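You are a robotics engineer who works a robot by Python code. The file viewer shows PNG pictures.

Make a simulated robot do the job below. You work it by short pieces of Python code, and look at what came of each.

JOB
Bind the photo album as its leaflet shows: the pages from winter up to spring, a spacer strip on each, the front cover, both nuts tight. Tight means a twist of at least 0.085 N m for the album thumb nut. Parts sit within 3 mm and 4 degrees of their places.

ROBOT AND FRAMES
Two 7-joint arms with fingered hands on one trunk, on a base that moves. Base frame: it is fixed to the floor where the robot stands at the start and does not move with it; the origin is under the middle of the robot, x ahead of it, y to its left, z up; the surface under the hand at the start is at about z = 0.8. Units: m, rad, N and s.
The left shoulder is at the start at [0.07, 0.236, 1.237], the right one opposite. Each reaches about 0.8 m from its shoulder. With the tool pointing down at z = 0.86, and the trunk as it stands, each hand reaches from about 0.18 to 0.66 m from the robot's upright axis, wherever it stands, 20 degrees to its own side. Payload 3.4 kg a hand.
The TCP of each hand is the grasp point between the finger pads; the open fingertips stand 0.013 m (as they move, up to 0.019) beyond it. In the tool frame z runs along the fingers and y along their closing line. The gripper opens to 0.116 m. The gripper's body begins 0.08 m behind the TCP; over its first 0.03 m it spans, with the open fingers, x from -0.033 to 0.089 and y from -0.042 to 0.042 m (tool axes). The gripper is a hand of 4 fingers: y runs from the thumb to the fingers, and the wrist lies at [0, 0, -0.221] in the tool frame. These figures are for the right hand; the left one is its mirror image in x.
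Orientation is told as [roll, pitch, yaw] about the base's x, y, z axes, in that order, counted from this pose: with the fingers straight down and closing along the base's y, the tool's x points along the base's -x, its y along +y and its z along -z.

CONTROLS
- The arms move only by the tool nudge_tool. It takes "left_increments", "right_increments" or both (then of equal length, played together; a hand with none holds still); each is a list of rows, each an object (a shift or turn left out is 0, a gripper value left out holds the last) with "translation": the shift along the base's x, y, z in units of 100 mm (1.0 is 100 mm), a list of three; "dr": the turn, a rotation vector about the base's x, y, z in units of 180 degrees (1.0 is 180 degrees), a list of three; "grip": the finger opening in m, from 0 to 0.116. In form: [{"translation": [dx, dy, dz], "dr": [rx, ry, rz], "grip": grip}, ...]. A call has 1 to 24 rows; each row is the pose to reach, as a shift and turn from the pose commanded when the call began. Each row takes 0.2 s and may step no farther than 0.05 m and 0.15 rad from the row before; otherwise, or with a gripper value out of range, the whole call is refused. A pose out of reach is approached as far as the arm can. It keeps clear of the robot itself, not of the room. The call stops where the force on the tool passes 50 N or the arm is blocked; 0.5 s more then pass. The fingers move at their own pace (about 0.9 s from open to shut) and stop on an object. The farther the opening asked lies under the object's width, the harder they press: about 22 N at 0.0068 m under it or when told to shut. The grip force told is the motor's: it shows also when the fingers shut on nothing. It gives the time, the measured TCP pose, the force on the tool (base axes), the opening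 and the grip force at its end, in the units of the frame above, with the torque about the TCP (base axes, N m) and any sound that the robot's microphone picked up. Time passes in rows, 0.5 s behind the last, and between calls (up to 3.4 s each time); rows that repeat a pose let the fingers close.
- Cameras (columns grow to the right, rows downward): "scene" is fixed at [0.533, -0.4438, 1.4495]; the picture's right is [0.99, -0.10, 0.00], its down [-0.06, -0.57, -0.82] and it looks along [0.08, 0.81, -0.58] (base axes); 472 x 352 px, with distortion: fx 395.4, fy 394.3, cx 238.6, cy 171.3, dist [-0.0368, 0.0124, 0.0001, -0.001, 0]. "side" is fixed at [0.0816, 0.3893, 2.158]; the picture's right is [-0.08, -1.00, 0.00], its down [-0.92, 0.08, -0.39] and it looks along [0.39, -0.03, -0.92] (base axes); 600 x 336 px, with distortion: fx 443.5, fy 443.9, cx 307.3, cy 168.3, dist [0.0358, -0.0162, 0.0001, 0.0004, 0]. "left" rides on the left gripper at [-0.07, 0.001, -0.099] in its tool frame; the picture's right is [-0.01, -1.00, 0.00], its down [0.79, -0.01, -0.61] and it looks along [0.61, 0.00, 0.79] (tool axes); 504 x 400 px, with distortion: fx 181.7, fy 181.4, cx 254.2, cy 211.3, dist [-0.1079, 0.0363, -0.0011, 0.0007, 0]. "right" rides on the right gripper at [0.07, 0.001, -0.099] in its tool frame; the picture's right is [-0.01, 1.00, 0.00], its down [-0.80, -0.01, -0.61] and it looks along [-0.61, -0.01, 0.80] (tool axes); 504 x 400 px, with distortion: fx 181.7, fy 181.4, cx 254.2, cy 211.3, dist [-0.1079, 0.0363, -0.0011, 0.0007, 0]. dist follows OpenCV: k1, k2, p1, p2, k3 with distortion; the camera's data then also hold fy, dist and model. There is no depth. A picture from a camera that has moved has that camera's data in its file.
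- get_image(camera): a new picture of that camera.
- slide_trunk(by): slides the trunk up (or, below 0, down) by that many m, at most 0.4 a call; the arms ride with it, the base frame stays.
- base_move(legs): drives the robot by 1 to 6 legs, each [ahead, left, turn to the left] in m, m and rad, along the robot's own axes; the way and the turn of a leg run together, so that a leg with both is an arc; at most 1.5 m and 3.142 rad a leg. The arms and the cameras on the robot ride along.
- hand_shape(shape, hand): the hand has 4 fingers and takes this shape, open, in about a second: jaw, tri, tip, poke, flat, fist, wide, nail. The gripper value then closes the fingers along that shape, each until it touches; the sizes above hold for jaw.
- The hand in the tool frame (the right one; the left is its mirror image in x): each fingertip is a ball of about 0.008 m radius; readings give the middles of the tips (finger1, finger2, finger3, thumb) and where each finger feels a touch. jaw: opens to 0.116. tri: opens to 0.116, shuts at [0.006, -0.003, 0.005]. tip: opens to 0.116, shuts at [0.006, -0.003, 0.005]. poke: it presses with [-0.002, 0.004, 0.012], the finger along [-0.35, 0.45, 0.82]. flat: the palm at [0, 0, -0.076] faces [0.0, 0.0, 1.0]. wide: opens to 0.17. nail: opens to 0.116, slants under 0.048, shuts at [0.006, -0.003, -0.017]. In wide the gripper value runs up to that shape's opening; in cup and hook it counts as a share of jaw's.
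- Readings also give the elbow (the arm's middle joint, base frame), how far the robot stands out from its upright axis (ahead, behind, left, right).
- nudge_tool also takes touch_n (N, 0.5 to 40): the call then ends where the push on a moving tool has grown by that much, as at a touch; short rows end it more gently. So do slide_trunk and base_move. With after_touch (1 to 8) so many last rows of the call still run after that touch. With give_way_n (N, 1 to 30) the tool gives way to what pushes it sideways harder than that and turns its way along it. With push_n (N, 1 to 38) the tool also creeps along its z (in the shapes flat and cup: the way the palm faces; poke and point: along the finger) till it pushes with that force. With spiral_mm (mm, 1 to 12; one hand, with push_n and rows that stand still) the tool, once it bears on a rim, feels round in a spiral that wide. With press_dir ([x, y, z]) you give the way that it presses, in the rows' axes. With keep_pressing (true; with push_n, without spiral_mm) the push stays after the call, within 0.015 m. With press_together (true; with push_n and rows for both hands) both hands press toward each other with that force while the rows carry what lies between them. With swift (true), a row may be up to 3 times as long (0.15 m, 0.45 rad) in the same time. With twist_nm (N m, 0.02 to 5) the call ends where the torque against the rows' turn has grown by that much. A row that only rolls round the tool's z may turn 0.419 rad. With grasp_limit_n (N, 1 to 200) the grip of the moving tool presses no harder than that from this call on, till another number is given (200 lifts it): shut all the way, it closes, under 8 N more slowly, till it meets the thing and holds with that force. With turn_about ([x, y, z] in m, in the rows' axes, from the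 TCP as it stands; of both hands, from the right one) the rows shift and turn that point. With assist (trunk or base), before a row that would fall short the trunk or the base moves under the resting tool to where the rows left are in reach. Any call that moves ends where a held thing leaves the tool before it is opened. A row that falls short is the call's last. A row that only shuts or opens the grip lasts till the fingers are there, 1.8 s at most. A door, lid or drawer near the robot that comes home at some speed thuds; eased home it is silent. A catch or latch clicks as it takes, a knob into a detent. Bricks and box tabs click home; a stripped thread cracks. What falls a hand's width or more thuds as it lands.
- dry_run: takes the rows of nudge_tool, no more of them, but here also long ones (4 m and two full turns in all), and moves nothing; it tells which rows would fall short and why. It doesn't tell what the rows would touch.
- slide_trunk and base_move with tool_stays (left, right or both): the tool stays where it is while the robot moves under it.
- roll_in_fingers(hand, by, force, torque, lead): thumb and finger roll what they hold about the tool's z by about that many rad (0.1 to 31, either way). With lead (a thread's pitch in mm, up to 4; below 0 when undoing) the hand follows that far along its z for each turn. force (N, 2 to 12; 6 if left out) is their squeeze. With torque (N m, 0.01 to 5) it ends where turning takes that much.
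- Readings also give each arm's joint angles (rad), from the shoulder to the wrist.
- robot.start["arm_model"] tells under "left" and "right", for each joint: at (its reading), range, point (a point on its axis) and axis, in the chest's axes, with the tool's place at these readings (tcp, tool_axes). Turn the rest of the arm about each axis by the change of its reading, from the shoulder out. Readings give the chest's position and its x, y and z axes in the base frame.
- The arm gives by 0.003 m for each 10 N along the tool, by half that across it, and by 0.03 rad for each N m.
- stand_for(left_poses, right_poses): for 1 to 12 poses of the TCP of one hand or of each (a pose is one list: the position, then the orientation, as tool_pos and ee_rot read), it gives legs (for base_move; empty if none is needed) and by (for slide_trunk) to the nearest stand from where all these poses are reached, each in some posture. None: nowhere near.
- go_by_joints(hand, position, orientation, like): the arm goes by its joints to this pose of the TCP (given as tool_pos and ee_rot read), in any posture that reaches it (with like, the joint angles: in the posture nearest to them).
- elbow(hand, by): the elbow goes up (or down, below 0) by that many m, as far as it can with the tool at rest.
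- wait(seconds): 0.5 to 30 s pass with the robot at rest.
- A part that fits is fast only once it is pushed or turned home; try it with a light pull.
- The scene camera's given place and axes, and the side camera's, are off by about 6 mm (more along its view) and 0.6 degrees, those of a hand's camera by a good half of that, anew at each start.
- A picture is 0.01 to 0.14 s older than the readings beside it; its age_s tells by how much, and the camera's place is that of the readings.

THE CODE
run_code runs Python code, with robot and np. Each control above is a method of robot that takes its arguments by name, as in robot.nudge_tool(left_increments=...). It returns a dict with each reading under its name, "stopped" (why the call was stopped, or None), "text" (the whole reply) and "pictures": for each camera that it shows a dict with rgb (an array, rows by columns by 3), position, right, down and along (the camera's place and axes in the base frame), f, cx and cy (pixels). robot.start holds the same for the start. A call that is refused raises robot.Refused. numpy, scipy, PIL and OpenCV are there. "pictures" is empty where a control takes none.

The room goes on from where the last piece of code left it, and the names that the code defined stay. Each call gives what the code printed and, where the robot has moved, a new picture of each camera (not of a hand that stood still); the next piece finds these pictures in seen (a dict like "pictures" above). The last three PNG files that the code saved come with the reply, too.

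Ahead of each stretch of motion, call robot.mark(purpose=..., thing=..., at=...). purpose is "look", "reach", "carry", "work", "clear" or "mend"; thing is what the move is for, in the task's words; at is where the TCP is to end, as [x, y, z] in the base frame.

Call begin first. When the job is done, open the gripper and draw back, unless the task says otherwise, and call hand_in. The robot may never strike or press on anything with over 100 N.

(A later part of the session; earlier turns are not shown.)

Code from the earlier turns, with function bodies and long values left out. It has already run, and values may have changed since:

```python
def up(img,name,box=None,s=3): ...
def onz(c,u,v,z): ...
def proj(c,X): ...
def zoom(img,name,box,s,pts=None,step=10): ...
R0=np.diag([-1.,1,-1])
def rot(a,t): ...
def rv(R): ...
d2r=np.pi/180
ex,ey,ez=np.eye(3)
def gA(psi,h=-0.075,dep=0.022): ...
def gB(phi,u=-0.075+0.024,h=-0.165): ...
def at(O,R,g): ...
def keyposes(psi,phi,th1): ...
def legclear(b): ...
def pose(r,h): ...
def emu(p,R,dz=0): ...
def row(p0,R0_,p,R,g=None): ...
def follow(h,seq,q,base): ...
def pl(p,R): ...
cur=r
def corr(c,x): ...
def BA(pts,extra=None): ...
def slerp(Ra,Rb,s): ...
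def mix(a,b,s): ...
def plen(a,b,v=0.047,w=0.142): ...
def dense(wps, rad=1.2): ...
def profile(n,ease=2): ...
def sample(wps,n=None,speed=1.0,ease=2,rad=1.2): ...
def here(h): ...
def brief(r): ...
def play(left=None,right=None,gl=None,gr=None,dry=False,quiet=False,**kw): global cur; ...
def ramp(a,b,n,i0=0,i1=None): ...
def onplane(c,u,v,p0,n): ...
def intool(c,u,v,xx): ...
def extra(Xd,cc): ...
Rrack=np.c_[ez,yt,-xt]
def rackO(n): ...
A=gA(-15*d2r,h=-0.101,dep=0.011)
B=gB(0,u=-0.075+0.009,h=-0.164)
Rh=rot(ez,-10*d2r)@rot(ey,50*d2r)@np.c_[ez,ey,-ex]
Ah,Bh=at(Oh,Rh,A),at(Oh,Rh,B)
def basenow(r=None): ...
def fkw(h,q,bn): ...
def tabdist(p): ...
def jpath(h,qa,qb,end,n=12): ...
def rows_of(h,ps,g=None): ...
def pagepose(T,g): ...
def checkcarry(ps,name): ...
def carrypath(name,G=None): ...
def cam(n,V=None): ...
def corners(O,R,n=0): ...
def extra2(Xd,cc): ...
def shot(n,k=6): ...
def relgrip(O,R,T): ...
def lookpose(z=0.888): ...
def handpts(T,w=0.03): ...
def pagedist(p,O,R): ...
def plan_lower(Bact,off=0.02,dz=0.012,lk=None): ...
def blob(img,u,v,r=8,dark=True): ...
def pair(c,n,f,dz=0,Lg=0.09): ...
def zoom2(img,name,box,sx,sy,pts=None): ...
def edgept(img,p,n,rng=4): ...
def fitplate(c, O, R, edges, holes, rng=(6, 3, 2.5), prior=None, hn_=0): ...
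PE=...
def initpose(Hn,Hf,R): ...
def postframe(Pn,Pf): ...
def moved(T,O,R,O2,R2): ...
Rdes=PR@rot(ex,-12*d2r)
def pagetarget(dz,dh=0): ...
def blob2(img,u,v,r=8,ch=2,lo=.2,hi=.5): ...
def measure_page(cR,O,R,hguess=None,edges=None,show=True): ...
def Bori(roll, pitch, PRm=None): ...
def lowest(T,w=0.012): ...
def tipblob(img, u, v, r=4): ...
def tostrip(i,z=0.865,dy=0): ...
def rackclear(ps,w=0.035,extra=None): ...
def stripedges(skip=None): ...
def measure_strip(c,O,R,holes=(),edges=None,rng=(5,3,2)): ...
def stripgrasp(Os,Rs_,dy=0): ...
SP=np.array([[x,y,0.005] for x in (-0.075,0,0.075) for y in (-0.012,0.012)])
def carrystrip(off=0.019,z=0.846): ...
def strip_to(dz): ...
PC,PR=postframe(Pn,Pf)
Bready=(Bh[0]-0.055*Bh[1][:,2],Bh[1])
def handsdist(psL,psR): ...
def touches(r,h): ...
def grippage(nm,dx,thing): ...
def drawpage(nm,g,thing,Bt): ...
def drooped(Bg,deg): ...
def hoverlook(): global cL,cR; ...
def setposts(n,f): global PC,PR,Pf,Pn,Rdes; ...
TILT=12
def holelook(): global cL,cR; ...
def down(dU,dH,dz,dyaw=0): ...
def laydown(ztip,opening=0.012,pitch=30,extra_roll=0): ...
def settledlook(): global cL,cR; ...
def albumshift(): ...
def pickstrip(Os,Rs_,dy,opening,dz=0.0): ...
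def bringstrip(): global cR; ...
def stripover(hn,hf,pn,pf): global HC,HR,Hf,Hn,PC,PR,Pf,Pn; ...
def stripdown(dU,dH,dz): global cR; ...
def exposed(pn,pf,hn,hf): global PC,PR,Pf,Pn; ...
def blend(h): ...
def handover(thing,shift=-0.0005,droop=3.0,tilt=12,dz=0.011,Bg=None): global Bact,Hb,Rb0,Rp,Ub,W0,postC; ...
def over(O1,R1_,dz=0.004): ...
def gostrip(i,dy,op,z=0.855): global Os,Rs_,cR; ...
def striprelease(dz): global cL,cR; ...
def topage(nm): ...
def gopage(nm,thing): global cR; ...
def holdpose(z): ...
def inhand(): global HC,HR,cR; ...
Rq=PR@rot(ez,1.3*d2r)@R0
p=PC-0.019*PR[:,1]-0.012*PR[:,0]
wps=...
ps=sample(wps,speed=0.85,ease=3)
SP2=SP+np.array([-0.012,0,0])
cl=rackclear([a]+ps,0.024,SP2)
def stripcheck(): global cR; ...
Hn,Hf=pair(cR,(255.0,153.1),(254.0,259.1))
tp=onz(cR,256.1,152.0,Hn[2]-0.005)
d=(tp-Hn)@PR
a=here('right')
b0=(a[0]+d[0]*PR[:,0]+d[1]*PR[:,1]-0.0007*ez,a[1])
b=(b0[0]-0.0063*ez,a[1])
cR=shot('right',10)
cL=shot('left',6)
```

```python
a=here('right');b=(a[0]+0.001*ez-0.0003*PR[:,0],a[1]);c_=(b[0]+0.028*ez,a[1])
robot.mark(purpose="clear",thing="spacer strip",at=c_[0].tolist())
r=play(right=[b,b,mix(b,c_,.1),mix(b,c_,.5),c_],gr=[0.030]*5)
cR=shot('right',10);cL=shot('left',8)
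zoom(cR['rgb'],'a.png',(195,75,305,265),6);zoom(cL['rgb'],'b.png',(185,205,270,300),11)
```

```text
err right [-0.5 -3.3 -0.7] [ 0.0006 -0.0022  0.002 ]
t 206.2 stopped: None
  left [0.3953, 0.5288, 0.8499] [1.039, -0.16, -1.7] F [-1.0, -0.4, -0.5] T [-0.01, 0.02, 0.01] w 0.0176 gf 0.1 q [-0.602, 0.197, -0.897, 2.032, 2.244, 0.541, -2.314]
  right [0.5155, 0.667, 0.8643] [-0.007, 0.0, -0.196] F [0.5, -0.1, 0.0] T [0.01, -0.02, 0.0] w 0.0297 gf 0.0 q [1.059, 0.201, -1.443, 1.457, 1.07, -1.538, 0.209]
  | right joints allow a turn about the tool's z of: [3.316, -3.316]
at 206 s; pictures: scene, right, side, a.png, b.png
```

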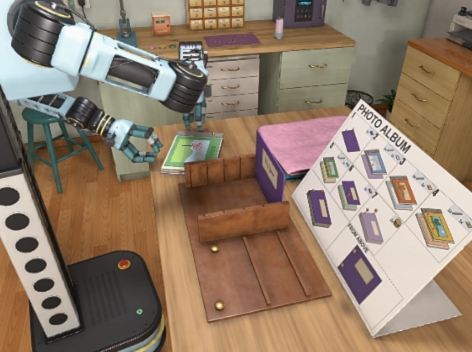

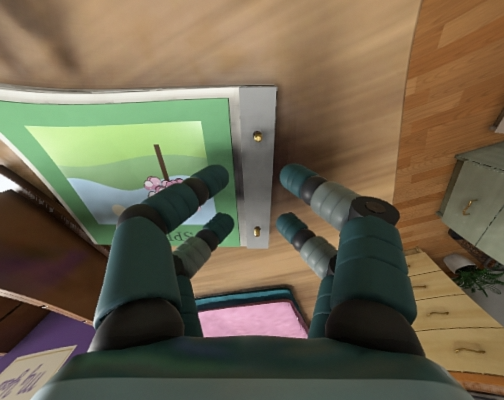

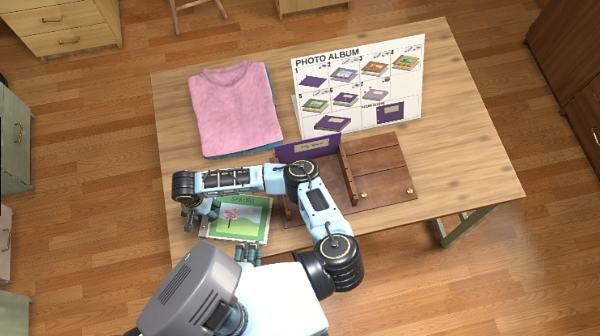

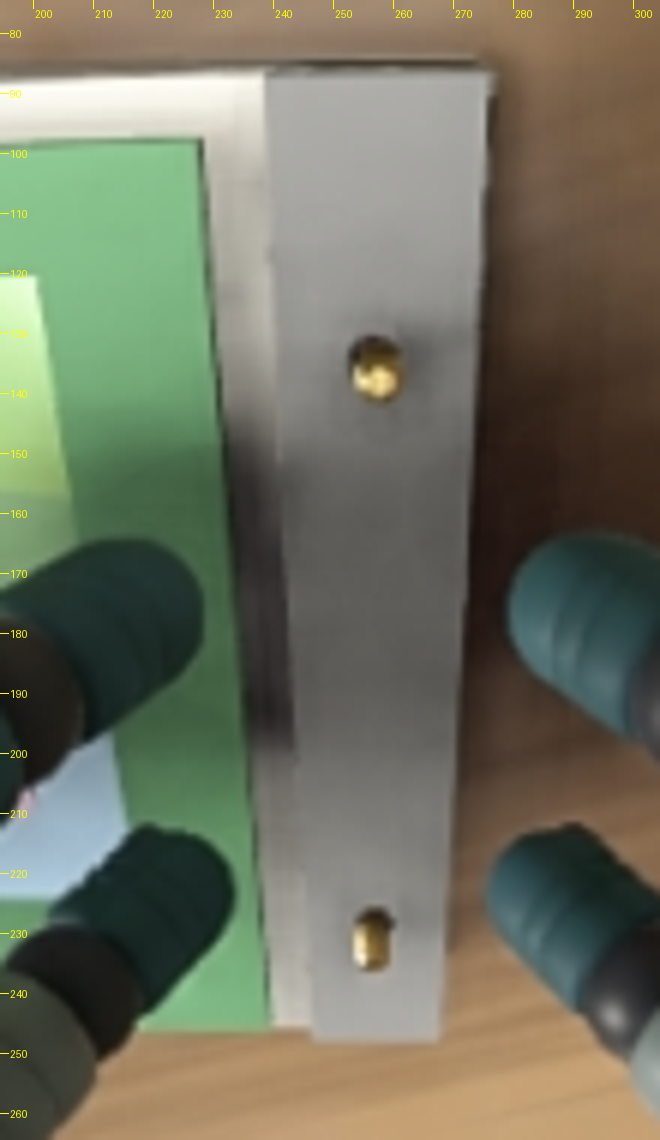

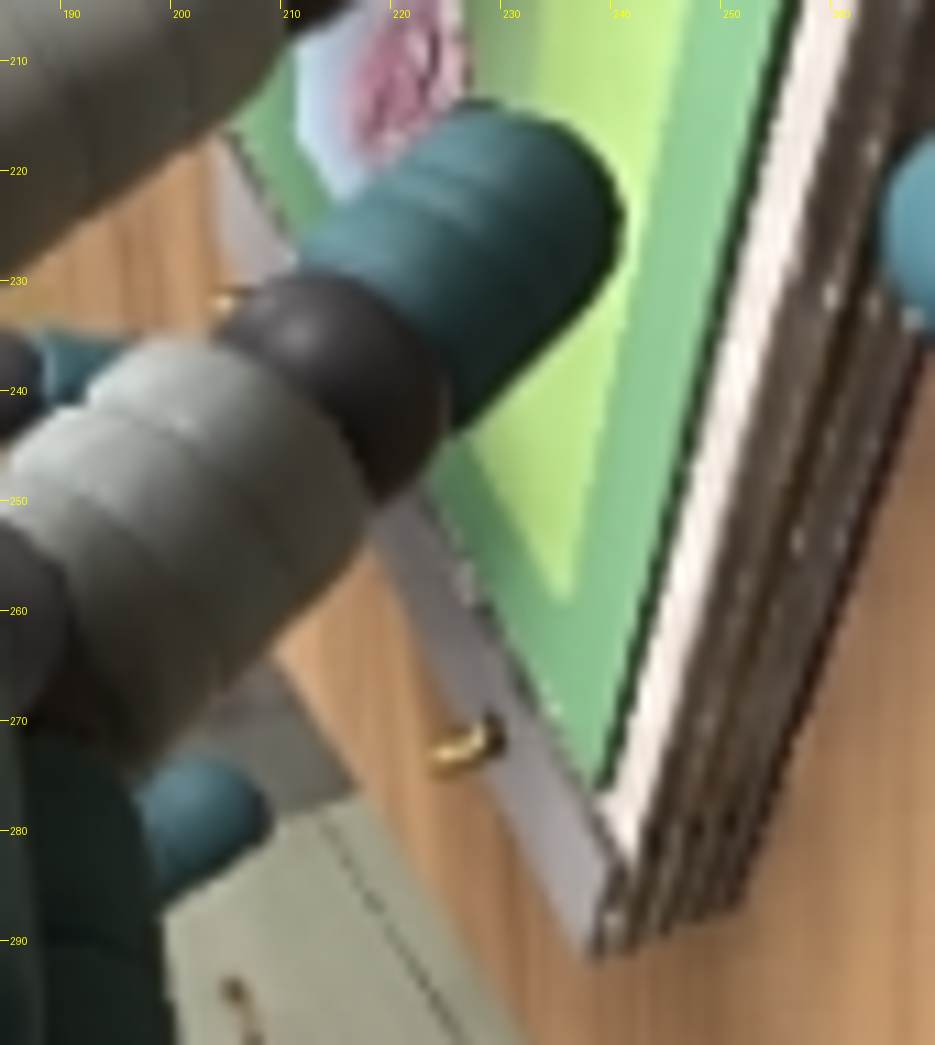

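```python
zoom(cR['rgb'],'a.png',(243,122,273,150),24,step=5);zoom(cR['rgb'],'b.png',(243,218,273,250),24,step=5)
exposed((257.3,138.0),(256.4,234.8),(257.1,134.8),(257.2,228.2))
print(A,B,Bready,Bh,Ah,Rh,Rrack,TILT,PE,sep='\n')
```

```text
[0.4841 0.6759 0.8332] [0.5722 0.6573 0.8332] post free length 0.0097
album centre shift mm [-15.7 -13.8] turn -3.8
(array([ 0.064, -0.101,  0.   ]), array([[ 0.25881905,  0.        , -0.96592583],
       [ 0.96592583,  0.        ,  0.25881905],
       [ 0.        , -1.        , -0.        ]]))
(array([-0.066, -0.164,  0.   ]), array([[0., 0., 1.],
       [1., 0., 0.],
       [0., 1., 0.]]))
(array([0.38023851, 0.55458722, 0.9622227 ]), array([[ 0.17364818, -0.63302222,  0.75440651],
       [ 0.98480775,  0.1116189 , -0.13302222],
       [ 0.        ,  0.76604444,  0.64278761]]))
(array([0.42173087, 0.547271  , 0.99757602]), array([[ 0.17364818, -0.63302222,  0.75440651],
       [ 0.98480775,  0.1116189 , -0.13302222],
       [ 0.        ,  0.76604444,  0.64278761]]))
(array([0.53074355, 0.59202099, 1.08113841]), array([[ 0.36298603,  0.63302222, -0.68375727],
       [ 0.91682256, -0.1116189 ,  0.3833766 ],
       [ 0.16636568, -0.76604444, -0.62088515]]))
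[[ 0.75440651  0.17364818 -0.63302222]
 [-0.13302222  0.98480775  0.1116189 ]
 [ 0.64278761  0.          0.76604444]]
[[ 0.         -0.14694628 -0.98914447]
 [ 0.          0.98914447 -0.14694628]
 [ 1.          0.         -0.        ]]
12
[((-0.07, 0.012, 0), (0.07, 0.012, 0), 12), ((-0.075, 0.008, 0), (-0.075, -0.035, 0), 8), ((0.075, 0.008, 0), (0.075, -0.035, 0), 8), ((-0.04, -0.198, 0), (0.06, -0.198, 0), 10)]
at 206 s; pictures: a.png, b.png
```

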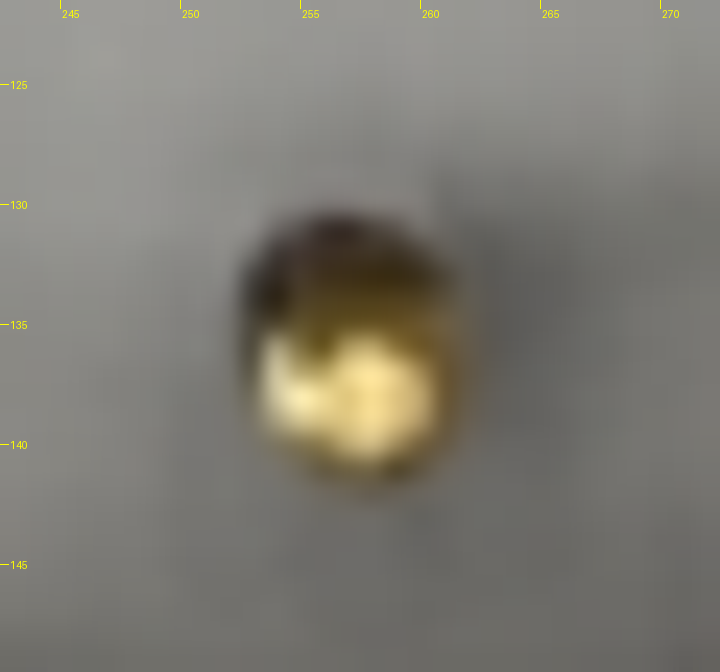

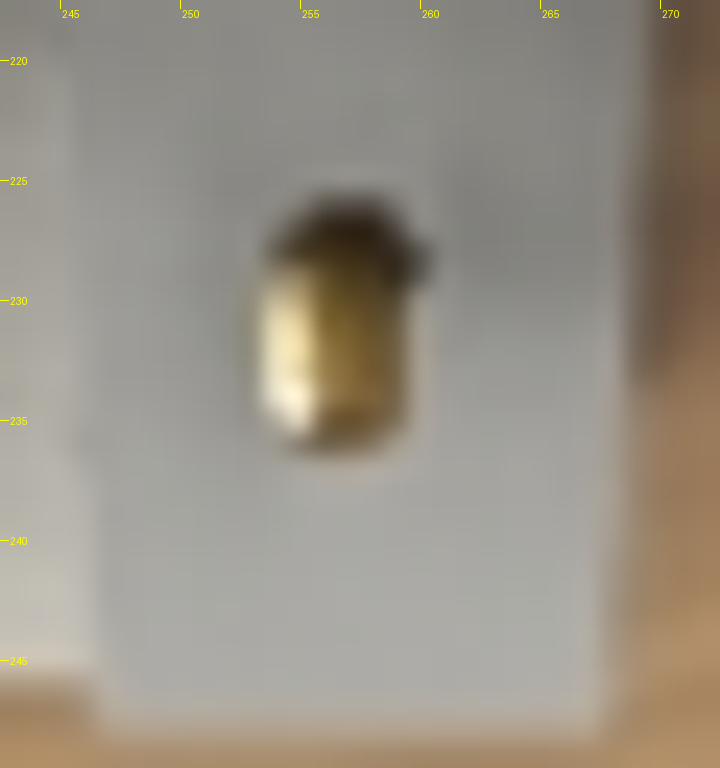

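```python
stack=0.8236
gopage('cover','front cover')
```

```text
13 13 0.01612297886831205 0.12190739774009501 0.8241189741291547
13 rows: every row is in reach
  err left [ 1.8 -0.7  1.5] [-0.0028  0.0014 -0.0027]
  err right [ 0.5 -1.2 -0.2] [-0.0049  0.0002  0.0066]
t 209.9 stopped: None
  left [0.382, 0.5539, 0.9637] [2.268, -0.003, -1.748] F [0.3, 0.1, 0.0] T [-0.01, 0.02, 0.01] w 0.0215 gf 0.1 q [-0.127, 0.291, -1.239, 1.445, 0.529, 1.332, -0.679]
  right [0.6919, 0.3257, 0.9908] [-0.001, 0.257, -1.417] F [-0.1, -0.1, -0.9] T [-0.02, -0.04, -0.01] w 0.0146 gf 0.1 q [0.897, 1.213, -0.85, 1.6, 1.578, -1.531, 0.497]
  | left joints allow a turn about the tool's z of: [2.793, -4.014]
  | right joints allow a turn about the tool's z of: [2.443, -3.491]
at 210 s; pictures: scene, right, left, side, a.png
```

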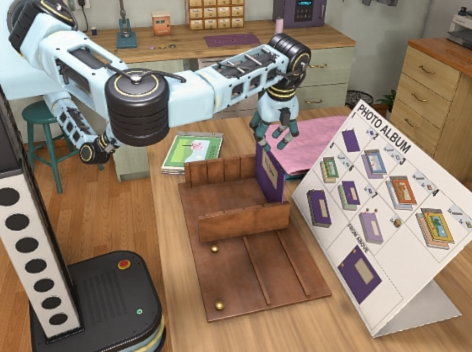

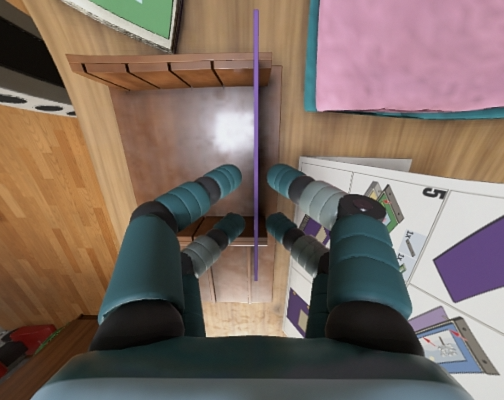

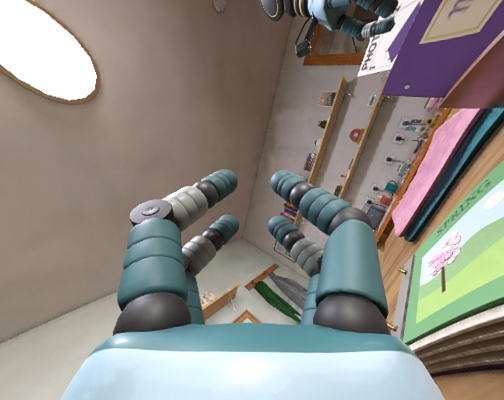

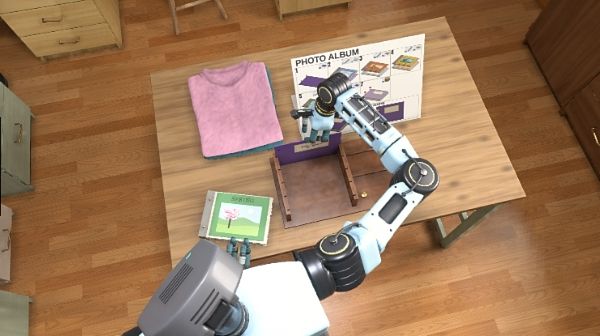

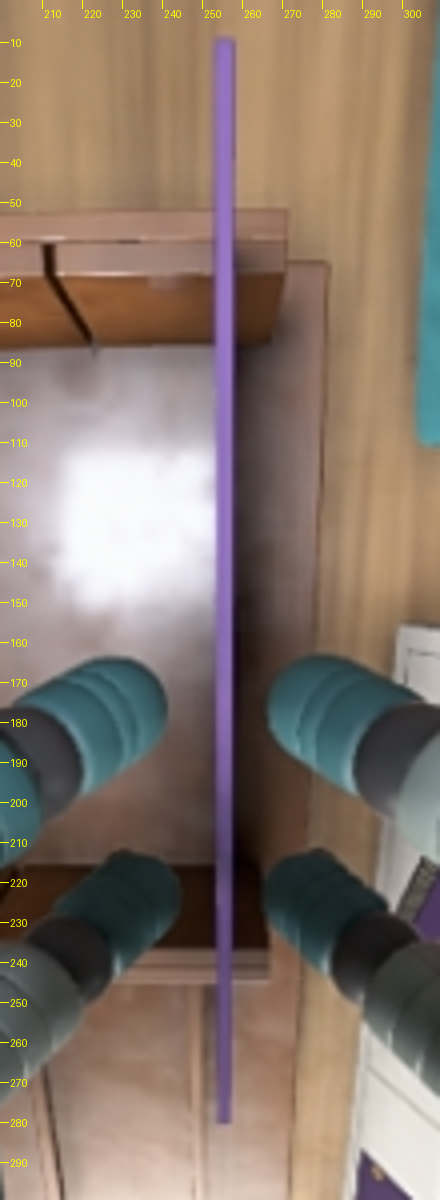

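```python
g,r=grippage('cover',0.0011,'front cover');print(r['right_fingertips'])
cR=shot('right',6);zoom(cR['rgb'],'a.png',(190,0,320,330),3)
```

```text
grasp shift [1.1 0.2 0. ]
  err right [-1.6 -1.3  0.4] [-0.0049  0.0002  0.0066]
t 212.4 stopped: None
  left [0.3821, 0.5539, 0.9636] [2.268, -0.003, -1.748] F [0.4, 1.4, -0.1] T [0.0, -0.01, -0.03] w 0.0215 gf 0.0 q [-0.129, 0.291, -1.239, 1.445, 0.529, 1.332, -0.679]
  right [0.6909, 0.3258, 0.9494] [-0.001, 0.257, -1.417] F [0.0, 0.0, 0.3] T [0.02, 0.0, 0.0] w 0.0 gf 22.2 q [0.826, 1.19, -0.876, 1.571, 1.543, -1.438, 0.468]
  | left_mean force: [0.0, 0.02, 0.28]
  | right_mean force: [0.08, -0.19, 0.3]
  | right_touch: [[0.0192, 0.0028, 0.0042], [-0.0192, 0.0028, 0.0044], [-0.0189, -0.0004, 0.0041], [0.0185, -0.0007, 0.0034]]
  | right joints allow a turn about the tool's z of: [2.443, -3.491]
[[0.0192, 0.0028, 0.0042], [-0.0192, 0.0028, 0.0044], [-0.0189, -0.0004, 0.0041], [0.0185, -0.0007, 0.0034]]
[[0.0194, 0.0069, 0.0038], [-0.0192, 0.0069, 0.0041], [-0.0198, -0.0064, 0.0037], [0.0182, -0.0063, 0.0046]]
at 212 s; pictures: scene, right, side, a.png
```

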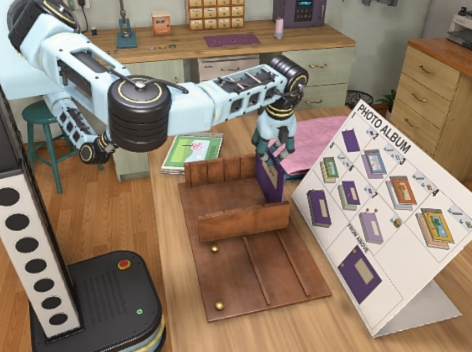

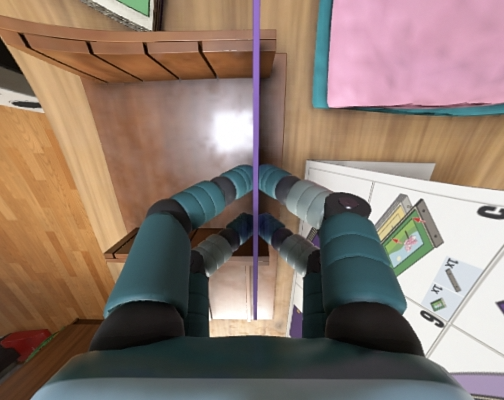

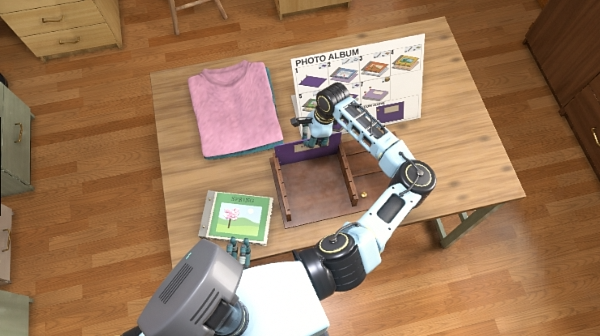

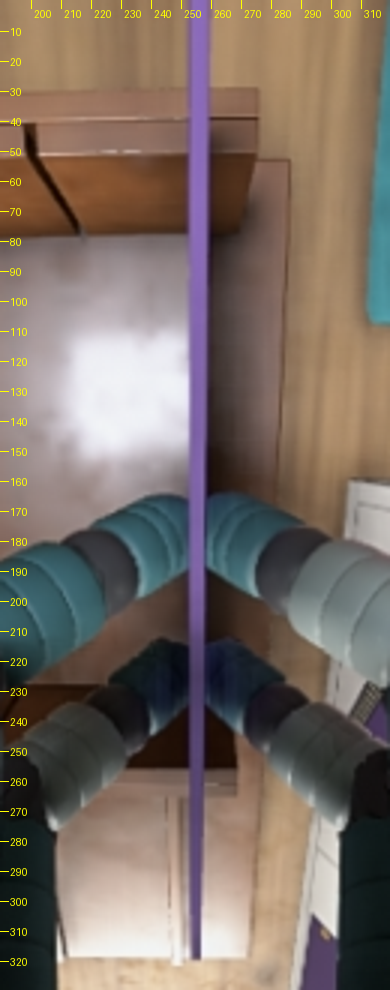

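```python
psR=sample(carrypath('cover',g),speed=0.7,ease=3);print(len(psR),checkcarry([g]+psR,'cover'))
if play(right=psR,dry=True):
    robot.mark(purpose="carry",thing="front cover",at=Ah[0].tolist())
    r=play(right=psR)
    cL=shot('left',6);cR=shot('right',6)
    O,R=pagepose(pose(cur,'right'),A)
    zoom(cL['rgb'],'a.png',(190,60,320,340),4,pts=proj(cL,corners(O,R)));up(cR['rgb'],'b.png',s=1.5)
    print(proj(cL,[O+R@np.array([-0.075,h,0]) for h in (-0.198,-0.183,-0.164,-0.145)]).round(1))
```

```text
19 0.020561694957262677
19 rows: every row is in reach
  err right [-2.  -1.1 -0. ] [-0.0013 -0.0002  0.0047]
t 216.9 stopped: None
  left [0.3819, 0.5544, 0.9637] [2.268, -0.003, -1.748] F [-0.2, -0.1, -0.2] T [-0.01, -0.01, 0.03] w 0.0215 gf 0.0 q [-0.133, 0.298, -1.239, 1.468, 0.531, 1.319, -0.688]
  right [0.5287, 0.5909, 1.0811] [-0.889, 0.166, -1.943] F [0.1, 0.1, -1.4] T [0.0, -0.05, -0.02] w 0.0 gf 22.2 q [1.162, 0.613, -1.042, 1.477, 2.112, -1.703, 1.553]
  | right_touch: [[0.0186, 0.0019, 0.004], [-0.019, 0.0026, 0.0039], [-0.0193, -0.001, 0.0046], [0.0182, -0.0009, 0.0037]]
  | right joints allow a turn about the tool's z of: [1.571, -4.538]
[[253.5 137.6]
 [253.2 156.7]
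 [252.9 178.2]
 [252.7 196.9]]
at 217 s; pictures: scene, right, side, a.png, b.png
```

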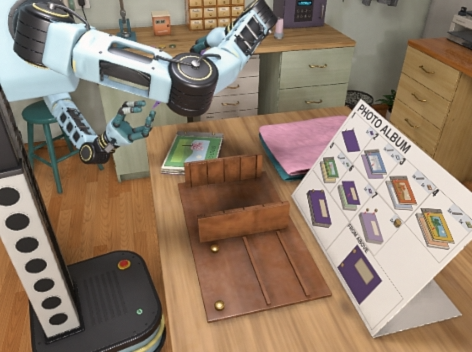

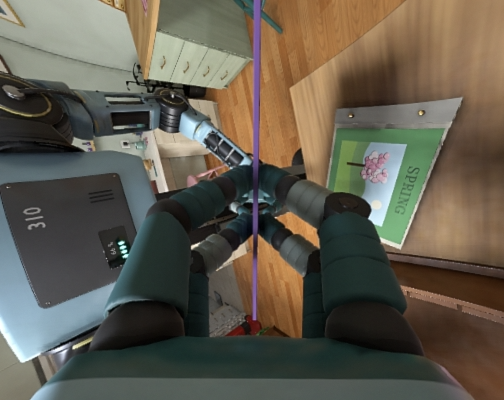

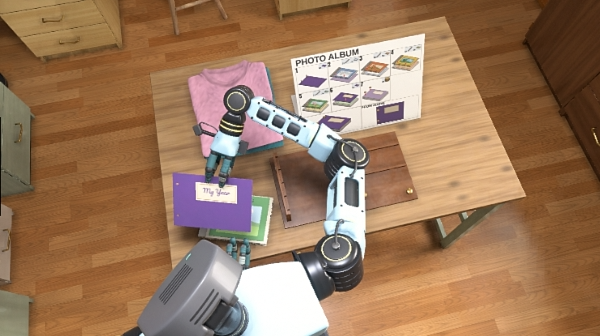

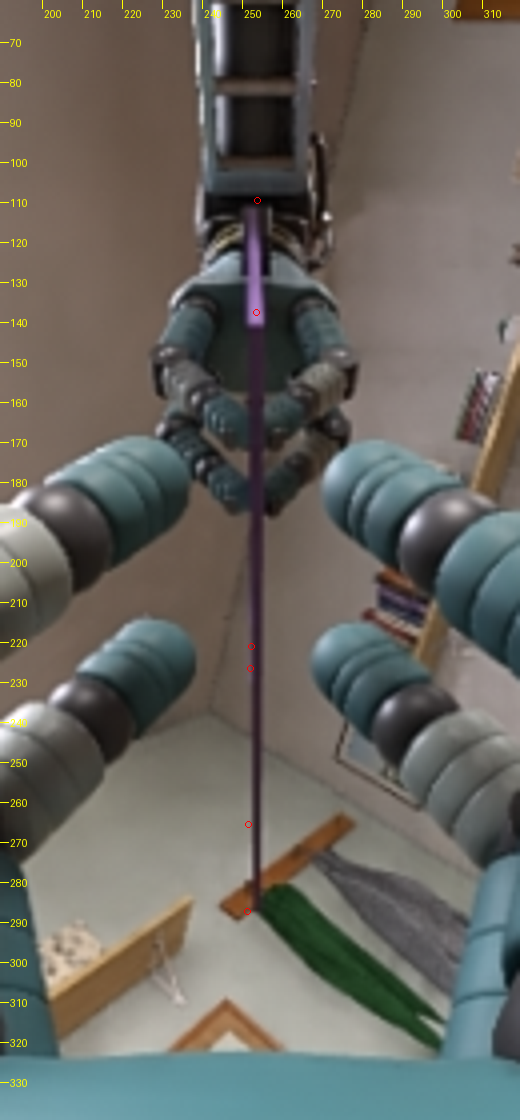

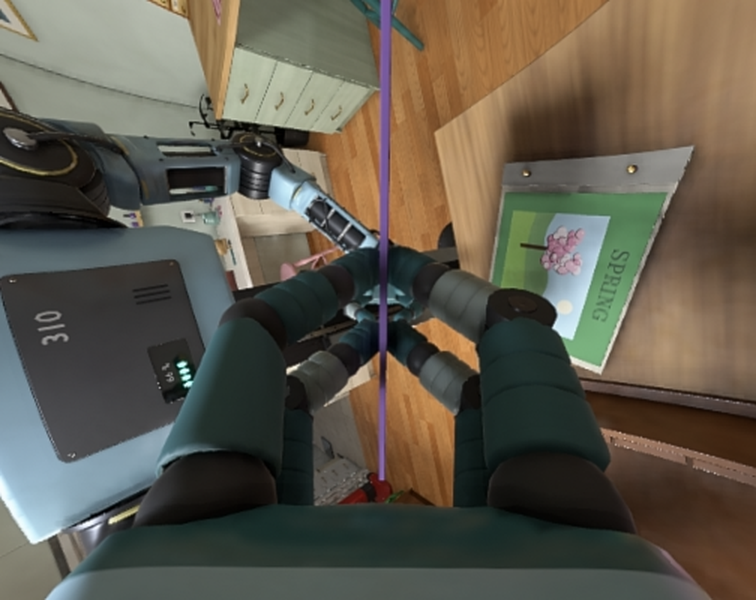

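```python
a=here('left');psL=sample([a,(Bh[0],Bh[1])],speed=0.45)
robot.mark(purpose="reach",thing="front cover",at=Bh[0].tolist())
r=play(left=psL)
cL=shot('left',6);zoom(cL['rgb'],'a.png',(200,90,310,330),4.5)
print(proj(cL,[pose(cur,'left')[0]+pose(cur,'left')[1]@np.array([x,0,z]) for x,z in ((-0.019,0.004),(0.019,0.004),(-0.034,-0.009))]).round(1))
```

```text
err left [0.9 0.5 0.2] [-0.0028  0.0014 -0.0027]
t 218.2 stopped: None
  left [0.4226, 0.5478, 0.9978] [2.268, -0.003, -1.748] F [-0.1, -0.4, 0.7] T [0.0, 0.02, 0.01] w 0.0215 gf 0.1 q [-0.072, 0.264, -1.211, 1.545, 0.579, 1.185, -0.717]
  right [0.5288, 0.591, 1.0811] [-0.889, 0.166, -1.944] F [0.6, 0.1, -1.0] T [0.03, -0.04, 0.01] w 0.0 gf 21.8 q [1.157, 0.613, -1.044, 1.478, 2.11, -1.7, 1.552]
  | right_touch: [[0.0195, 0.0022, 0.0044], [-0.0186, 0.0024, 0.0036], [-0.0192, -0.0007, 0.0043], [0.0175, -0.0012, 0.0028]]
  | left joints allow a turn about the tool's z of: [2.793, -4.014]
[[254.6 186.3]
 [253.9 230.5]
 [254.9 173.6]]
at 218 s; pictures: scene, left, side, a.png
```

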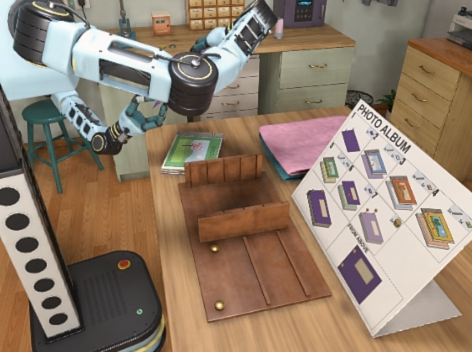

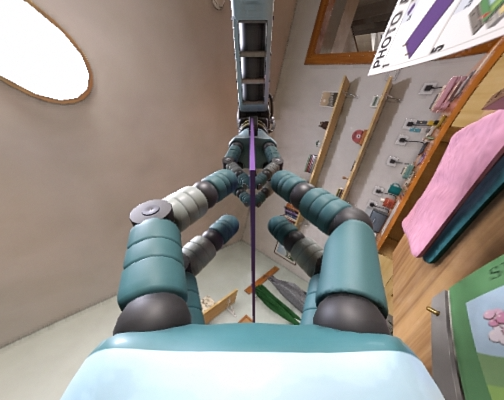

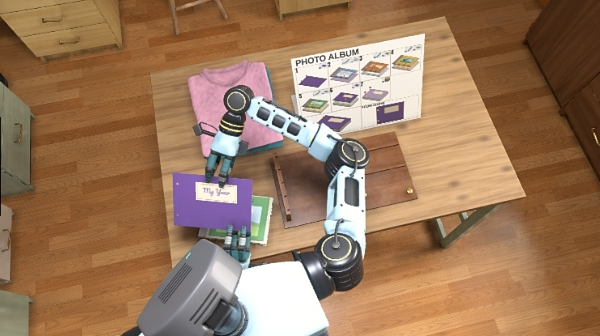

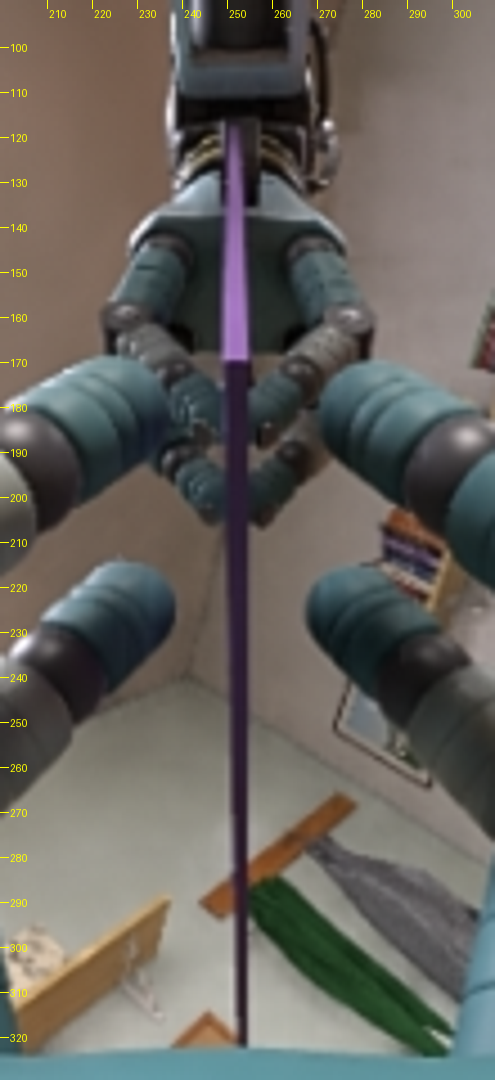

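```python
ok=handover('front cover',shift=0.0006,droop=2.5,dz=0.012)
if ok: hoverlook()
```

```text
err left [1.4 0.5 0.3] [-0.0008  0.0011 -0.0027]
t 220.3 stopped: None
  left [0.4228, 0.5478, 0.9983] [2.268, -0.001, -1.748] F [0.2, 0.4, -0.1] T [0.06, -0.04, 0.06] w 0.0 gf 22.0 q [-0.072, 0.264, -1.211, 1.546, 0.579, 1.183, -0.719]
  right [0.5287, 0.591, 1.0812] [-0.889, 0.164, -1.944] F [0.1, 0.0, -1.1] T [-0.08, -0.02, -0.02] w 0.0 gf 21.6 q [1.159, 0.613, -1.044, 1.478, 2.11, -1.7, 1.552]
  | left_mean force: [-0.07, -0.13, 0.13]
  | left_touch: [[-0.0184, 0.0034, 0.0031], [0.0181, 0.0021, 0.0044], [0.019, -0.0009, 0.0043], [-0.0184, 0.0007, 0.0036]]
  | right_mean force: [0.15, -0.13, -0.75]
  | right_touch: [[0.0186, 0.0027, 0.0041], [-0.0178, 0.0023, 0.0038], [-0.0189, -0.0008, 0.0041], [0.0182, -0.002, 0.0035]]
  | left joints allow a turn about the tool's z of: [2.793, -4.014]
[[-0.0188, 0.0061, 0.0041], [0.0187, 0.0066, 0.0036], [0.0187, -0.0057, 0.0039], [-0.0173, -0.0048, 0.004]]
16 0.023
16 rows: every row is in reach
  err left [0.1 0.4 1.5] [ 0.0013 -0.0008  0.0023]
  err right [-1.8 -2.8 -0.3] [-0.0063 -0.0007  0.0032]
t 225.6 stopped: None
  left [0.4268, 0.505, 0.8806] [1.615, -0.208, -1.776] F [-0.5, 0.4, 0.5] T [-0.06, 0.05, 0.02] w 0.0 gf 22.2 q [-0.311, 0.213, -1.112, 1.616, 0.949, 0.695, -0.859]
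  right [0.512, 0.5953, 0.8897] [0.002, -0.006, -1.775] F [0.1, -0.7, -0.2] T [0.0, 0.0, 0.05] w 0.0309 gf 0.1 q [1.162, 0.482, -1.532, 1.794, 1.183, -1.51, 1.873]
  | left_touch: [[-0.0197, 0.003, 0.0035], [0.0177, 0.0024, 0.0046], [0.0194, -0.0008, 0.0037], [-0.018, 0.0002, 0.0039]]
  | left joints allow a turn about the tool's z of: [2.793, -4.014]
  | right joints allow a turn about the tool's z of: [1.571, -4.887]
at 226 s; pictures: scene, right, left, side, a.png, b.png, c.png
```

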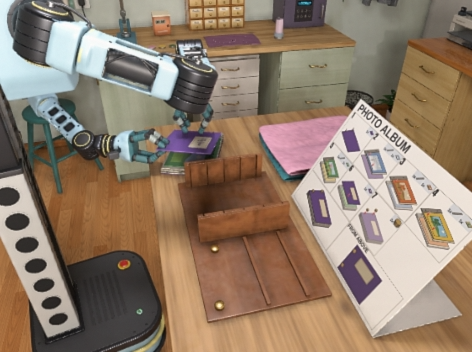

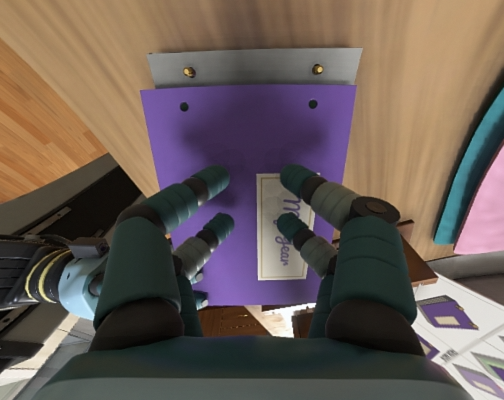

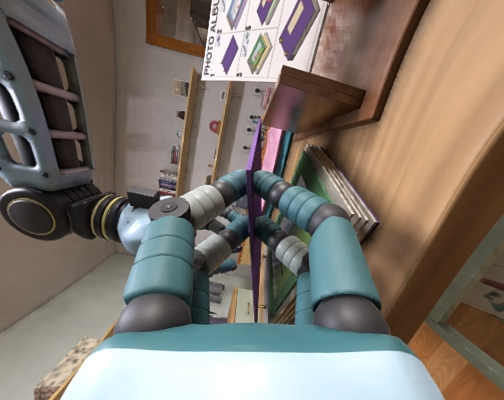

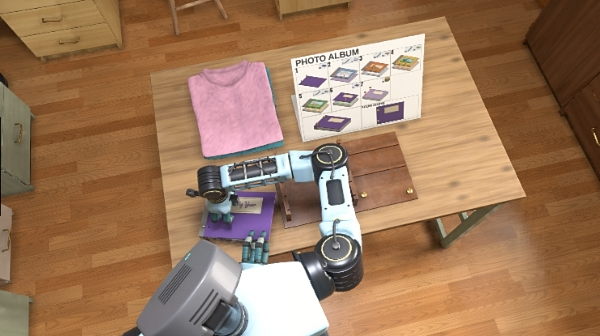

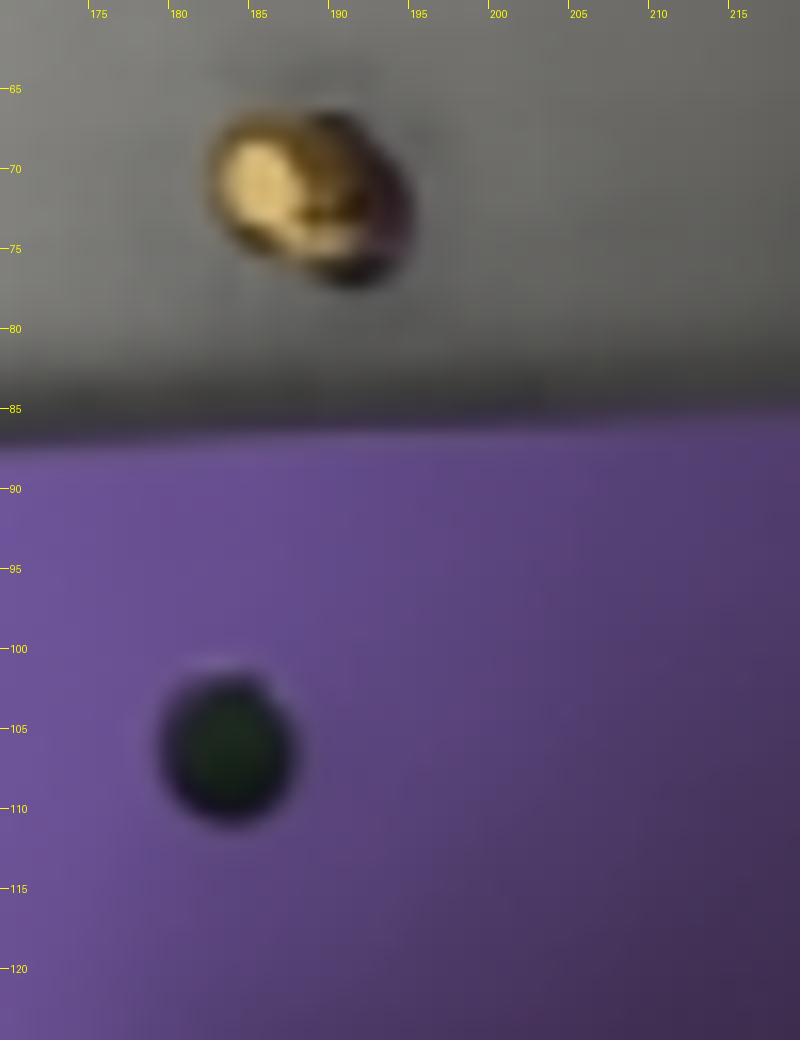

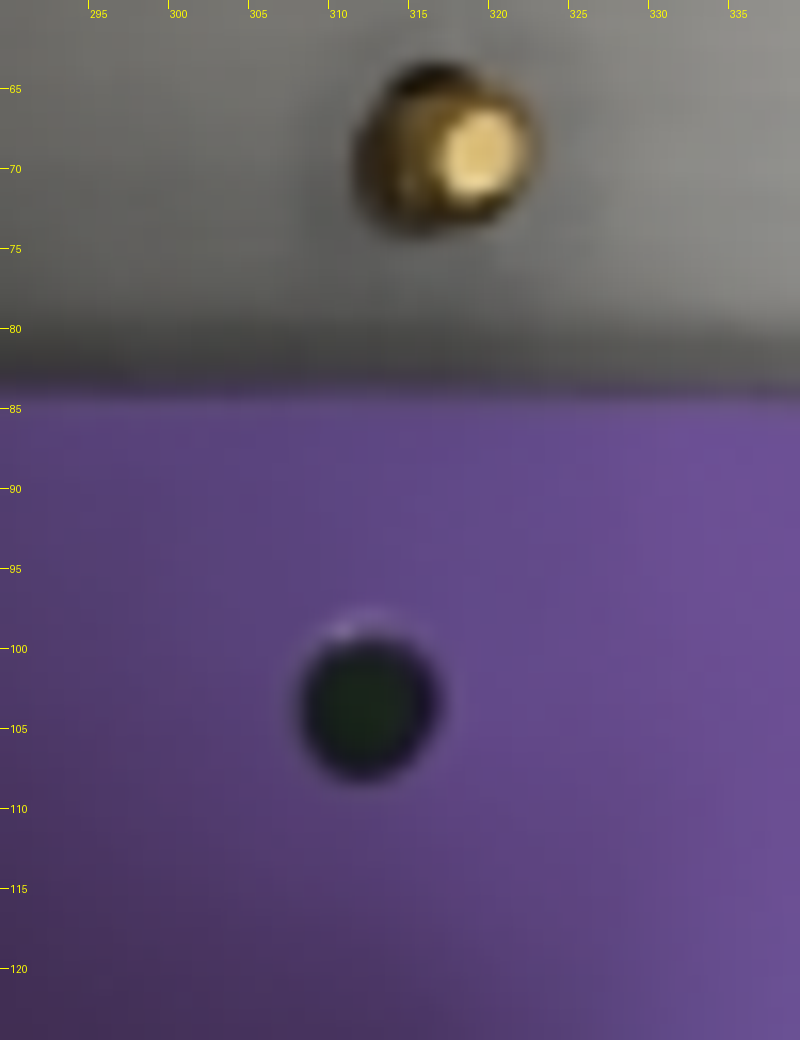

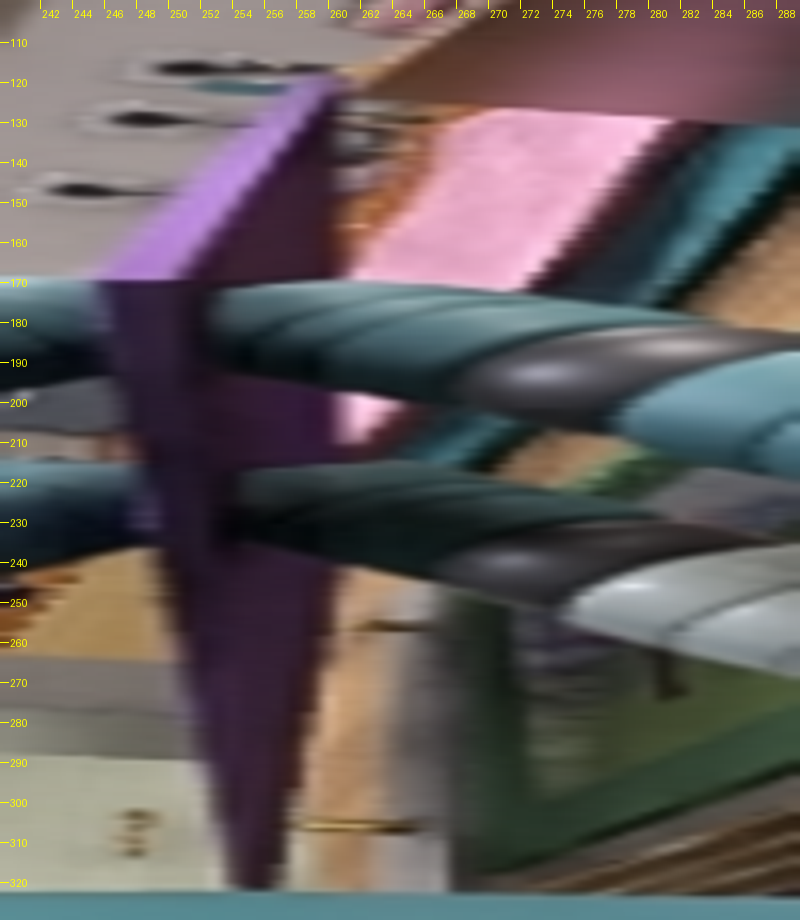

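```python
setposts((185.9,71.0),(319.5,69.0))
O1,R1_,E=measure_page(cR,PC-0.02*PR[:,1]+0.012*ez,Rdes,hguess=[(183.7,106.3),(312.4,103.7)])
zoom(cR['rgb'],'a.png',(130,70,370,320),4,pts=E)
pT,RT=pose(cur,'left');print('grip in cover frame',R1_.T@(pT-O1),np.degrees(rv(R1_@Rdes.T)@PR).round(2))
print(proj(cL,corners(O1,R1_)).round(1))
```

```text
posts [0.4807 0.6784 0.8331] [0.5689 0.6601 0.8331] -11.7
holes px (183.85, 106.48, 9.38) (312.5, 103.83, 9.22) euler [-14.08   0.45 -11.48] rms 1.35 38
near-post [ -3.37 -20.84   7.83] far-post [ -3.37 -20.51   7.12]
grip in cover frame [-0.06020662 -0.16462712 -0.00167616] [-2.08  0.45  0.22]
[[259.2 243.3]
 [257.6 120.8]
 [245.6 177.9]
 [255.1 330.8]
 [258.5 251.6]
 [256.  303.5]]
at 226 s; pictures: a.png
```

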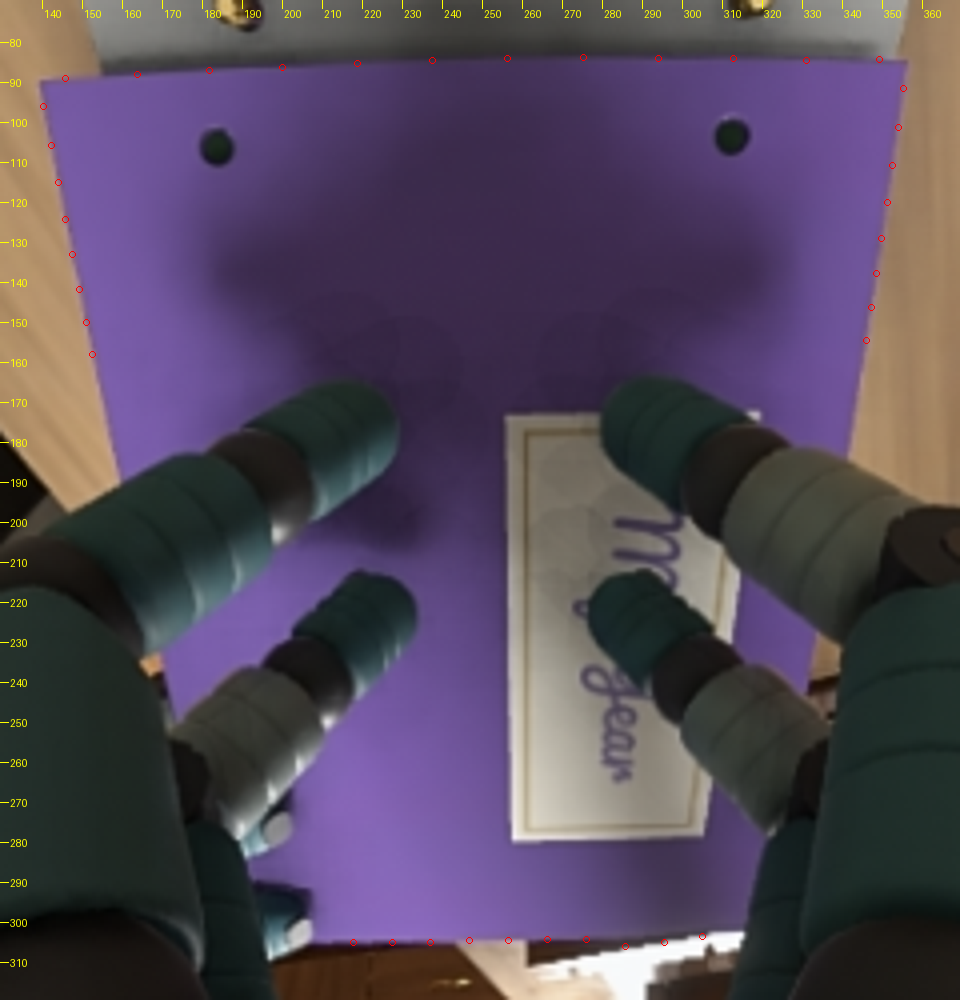

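```python
r=over(O1,R1_,dz=0.0045)
holelook()
```

```text
TCP z at the end 0.8698
  err left [ 0.1  0.4 -0.8] [ 0.0009  0.004  -0.0022]
t 226.8 stopped: None
  left [0.4332, 0.5237, 0.869] [1.618, -0.173, -1.785] F [0.7, 0.5, -0.3] T [-0.03, 0.01, 0.04] w 0.0 gf 21.8 q [-0.276, 0.253, -1.094, 1.607, 0.941, 0.686, -0.826]
  right [0.5122, 0.5953, 0.8896] [0.002, -0.006, -1.775] F [0.0, -0.6, 0.0] T [0.01, 0.01, -0.05] w 0.0309 gf 0.1 q [1.162, 0.483, -1.532, 1.794, 1.183, -1.51, 1.873]
  | left_touch: [[-0.0192, 0.0028, 0.0037], [0.0179, 0.0019, 0.0034], [0.0188, -0.001, 0.0044], [-0.0181, 0.0001, 0.0051]]
  | left joints allow a turn about the tool's z of: [2.967, -4.014]
at 227 s; pictures: scene, left, side, a.png, b.png, c.png
```

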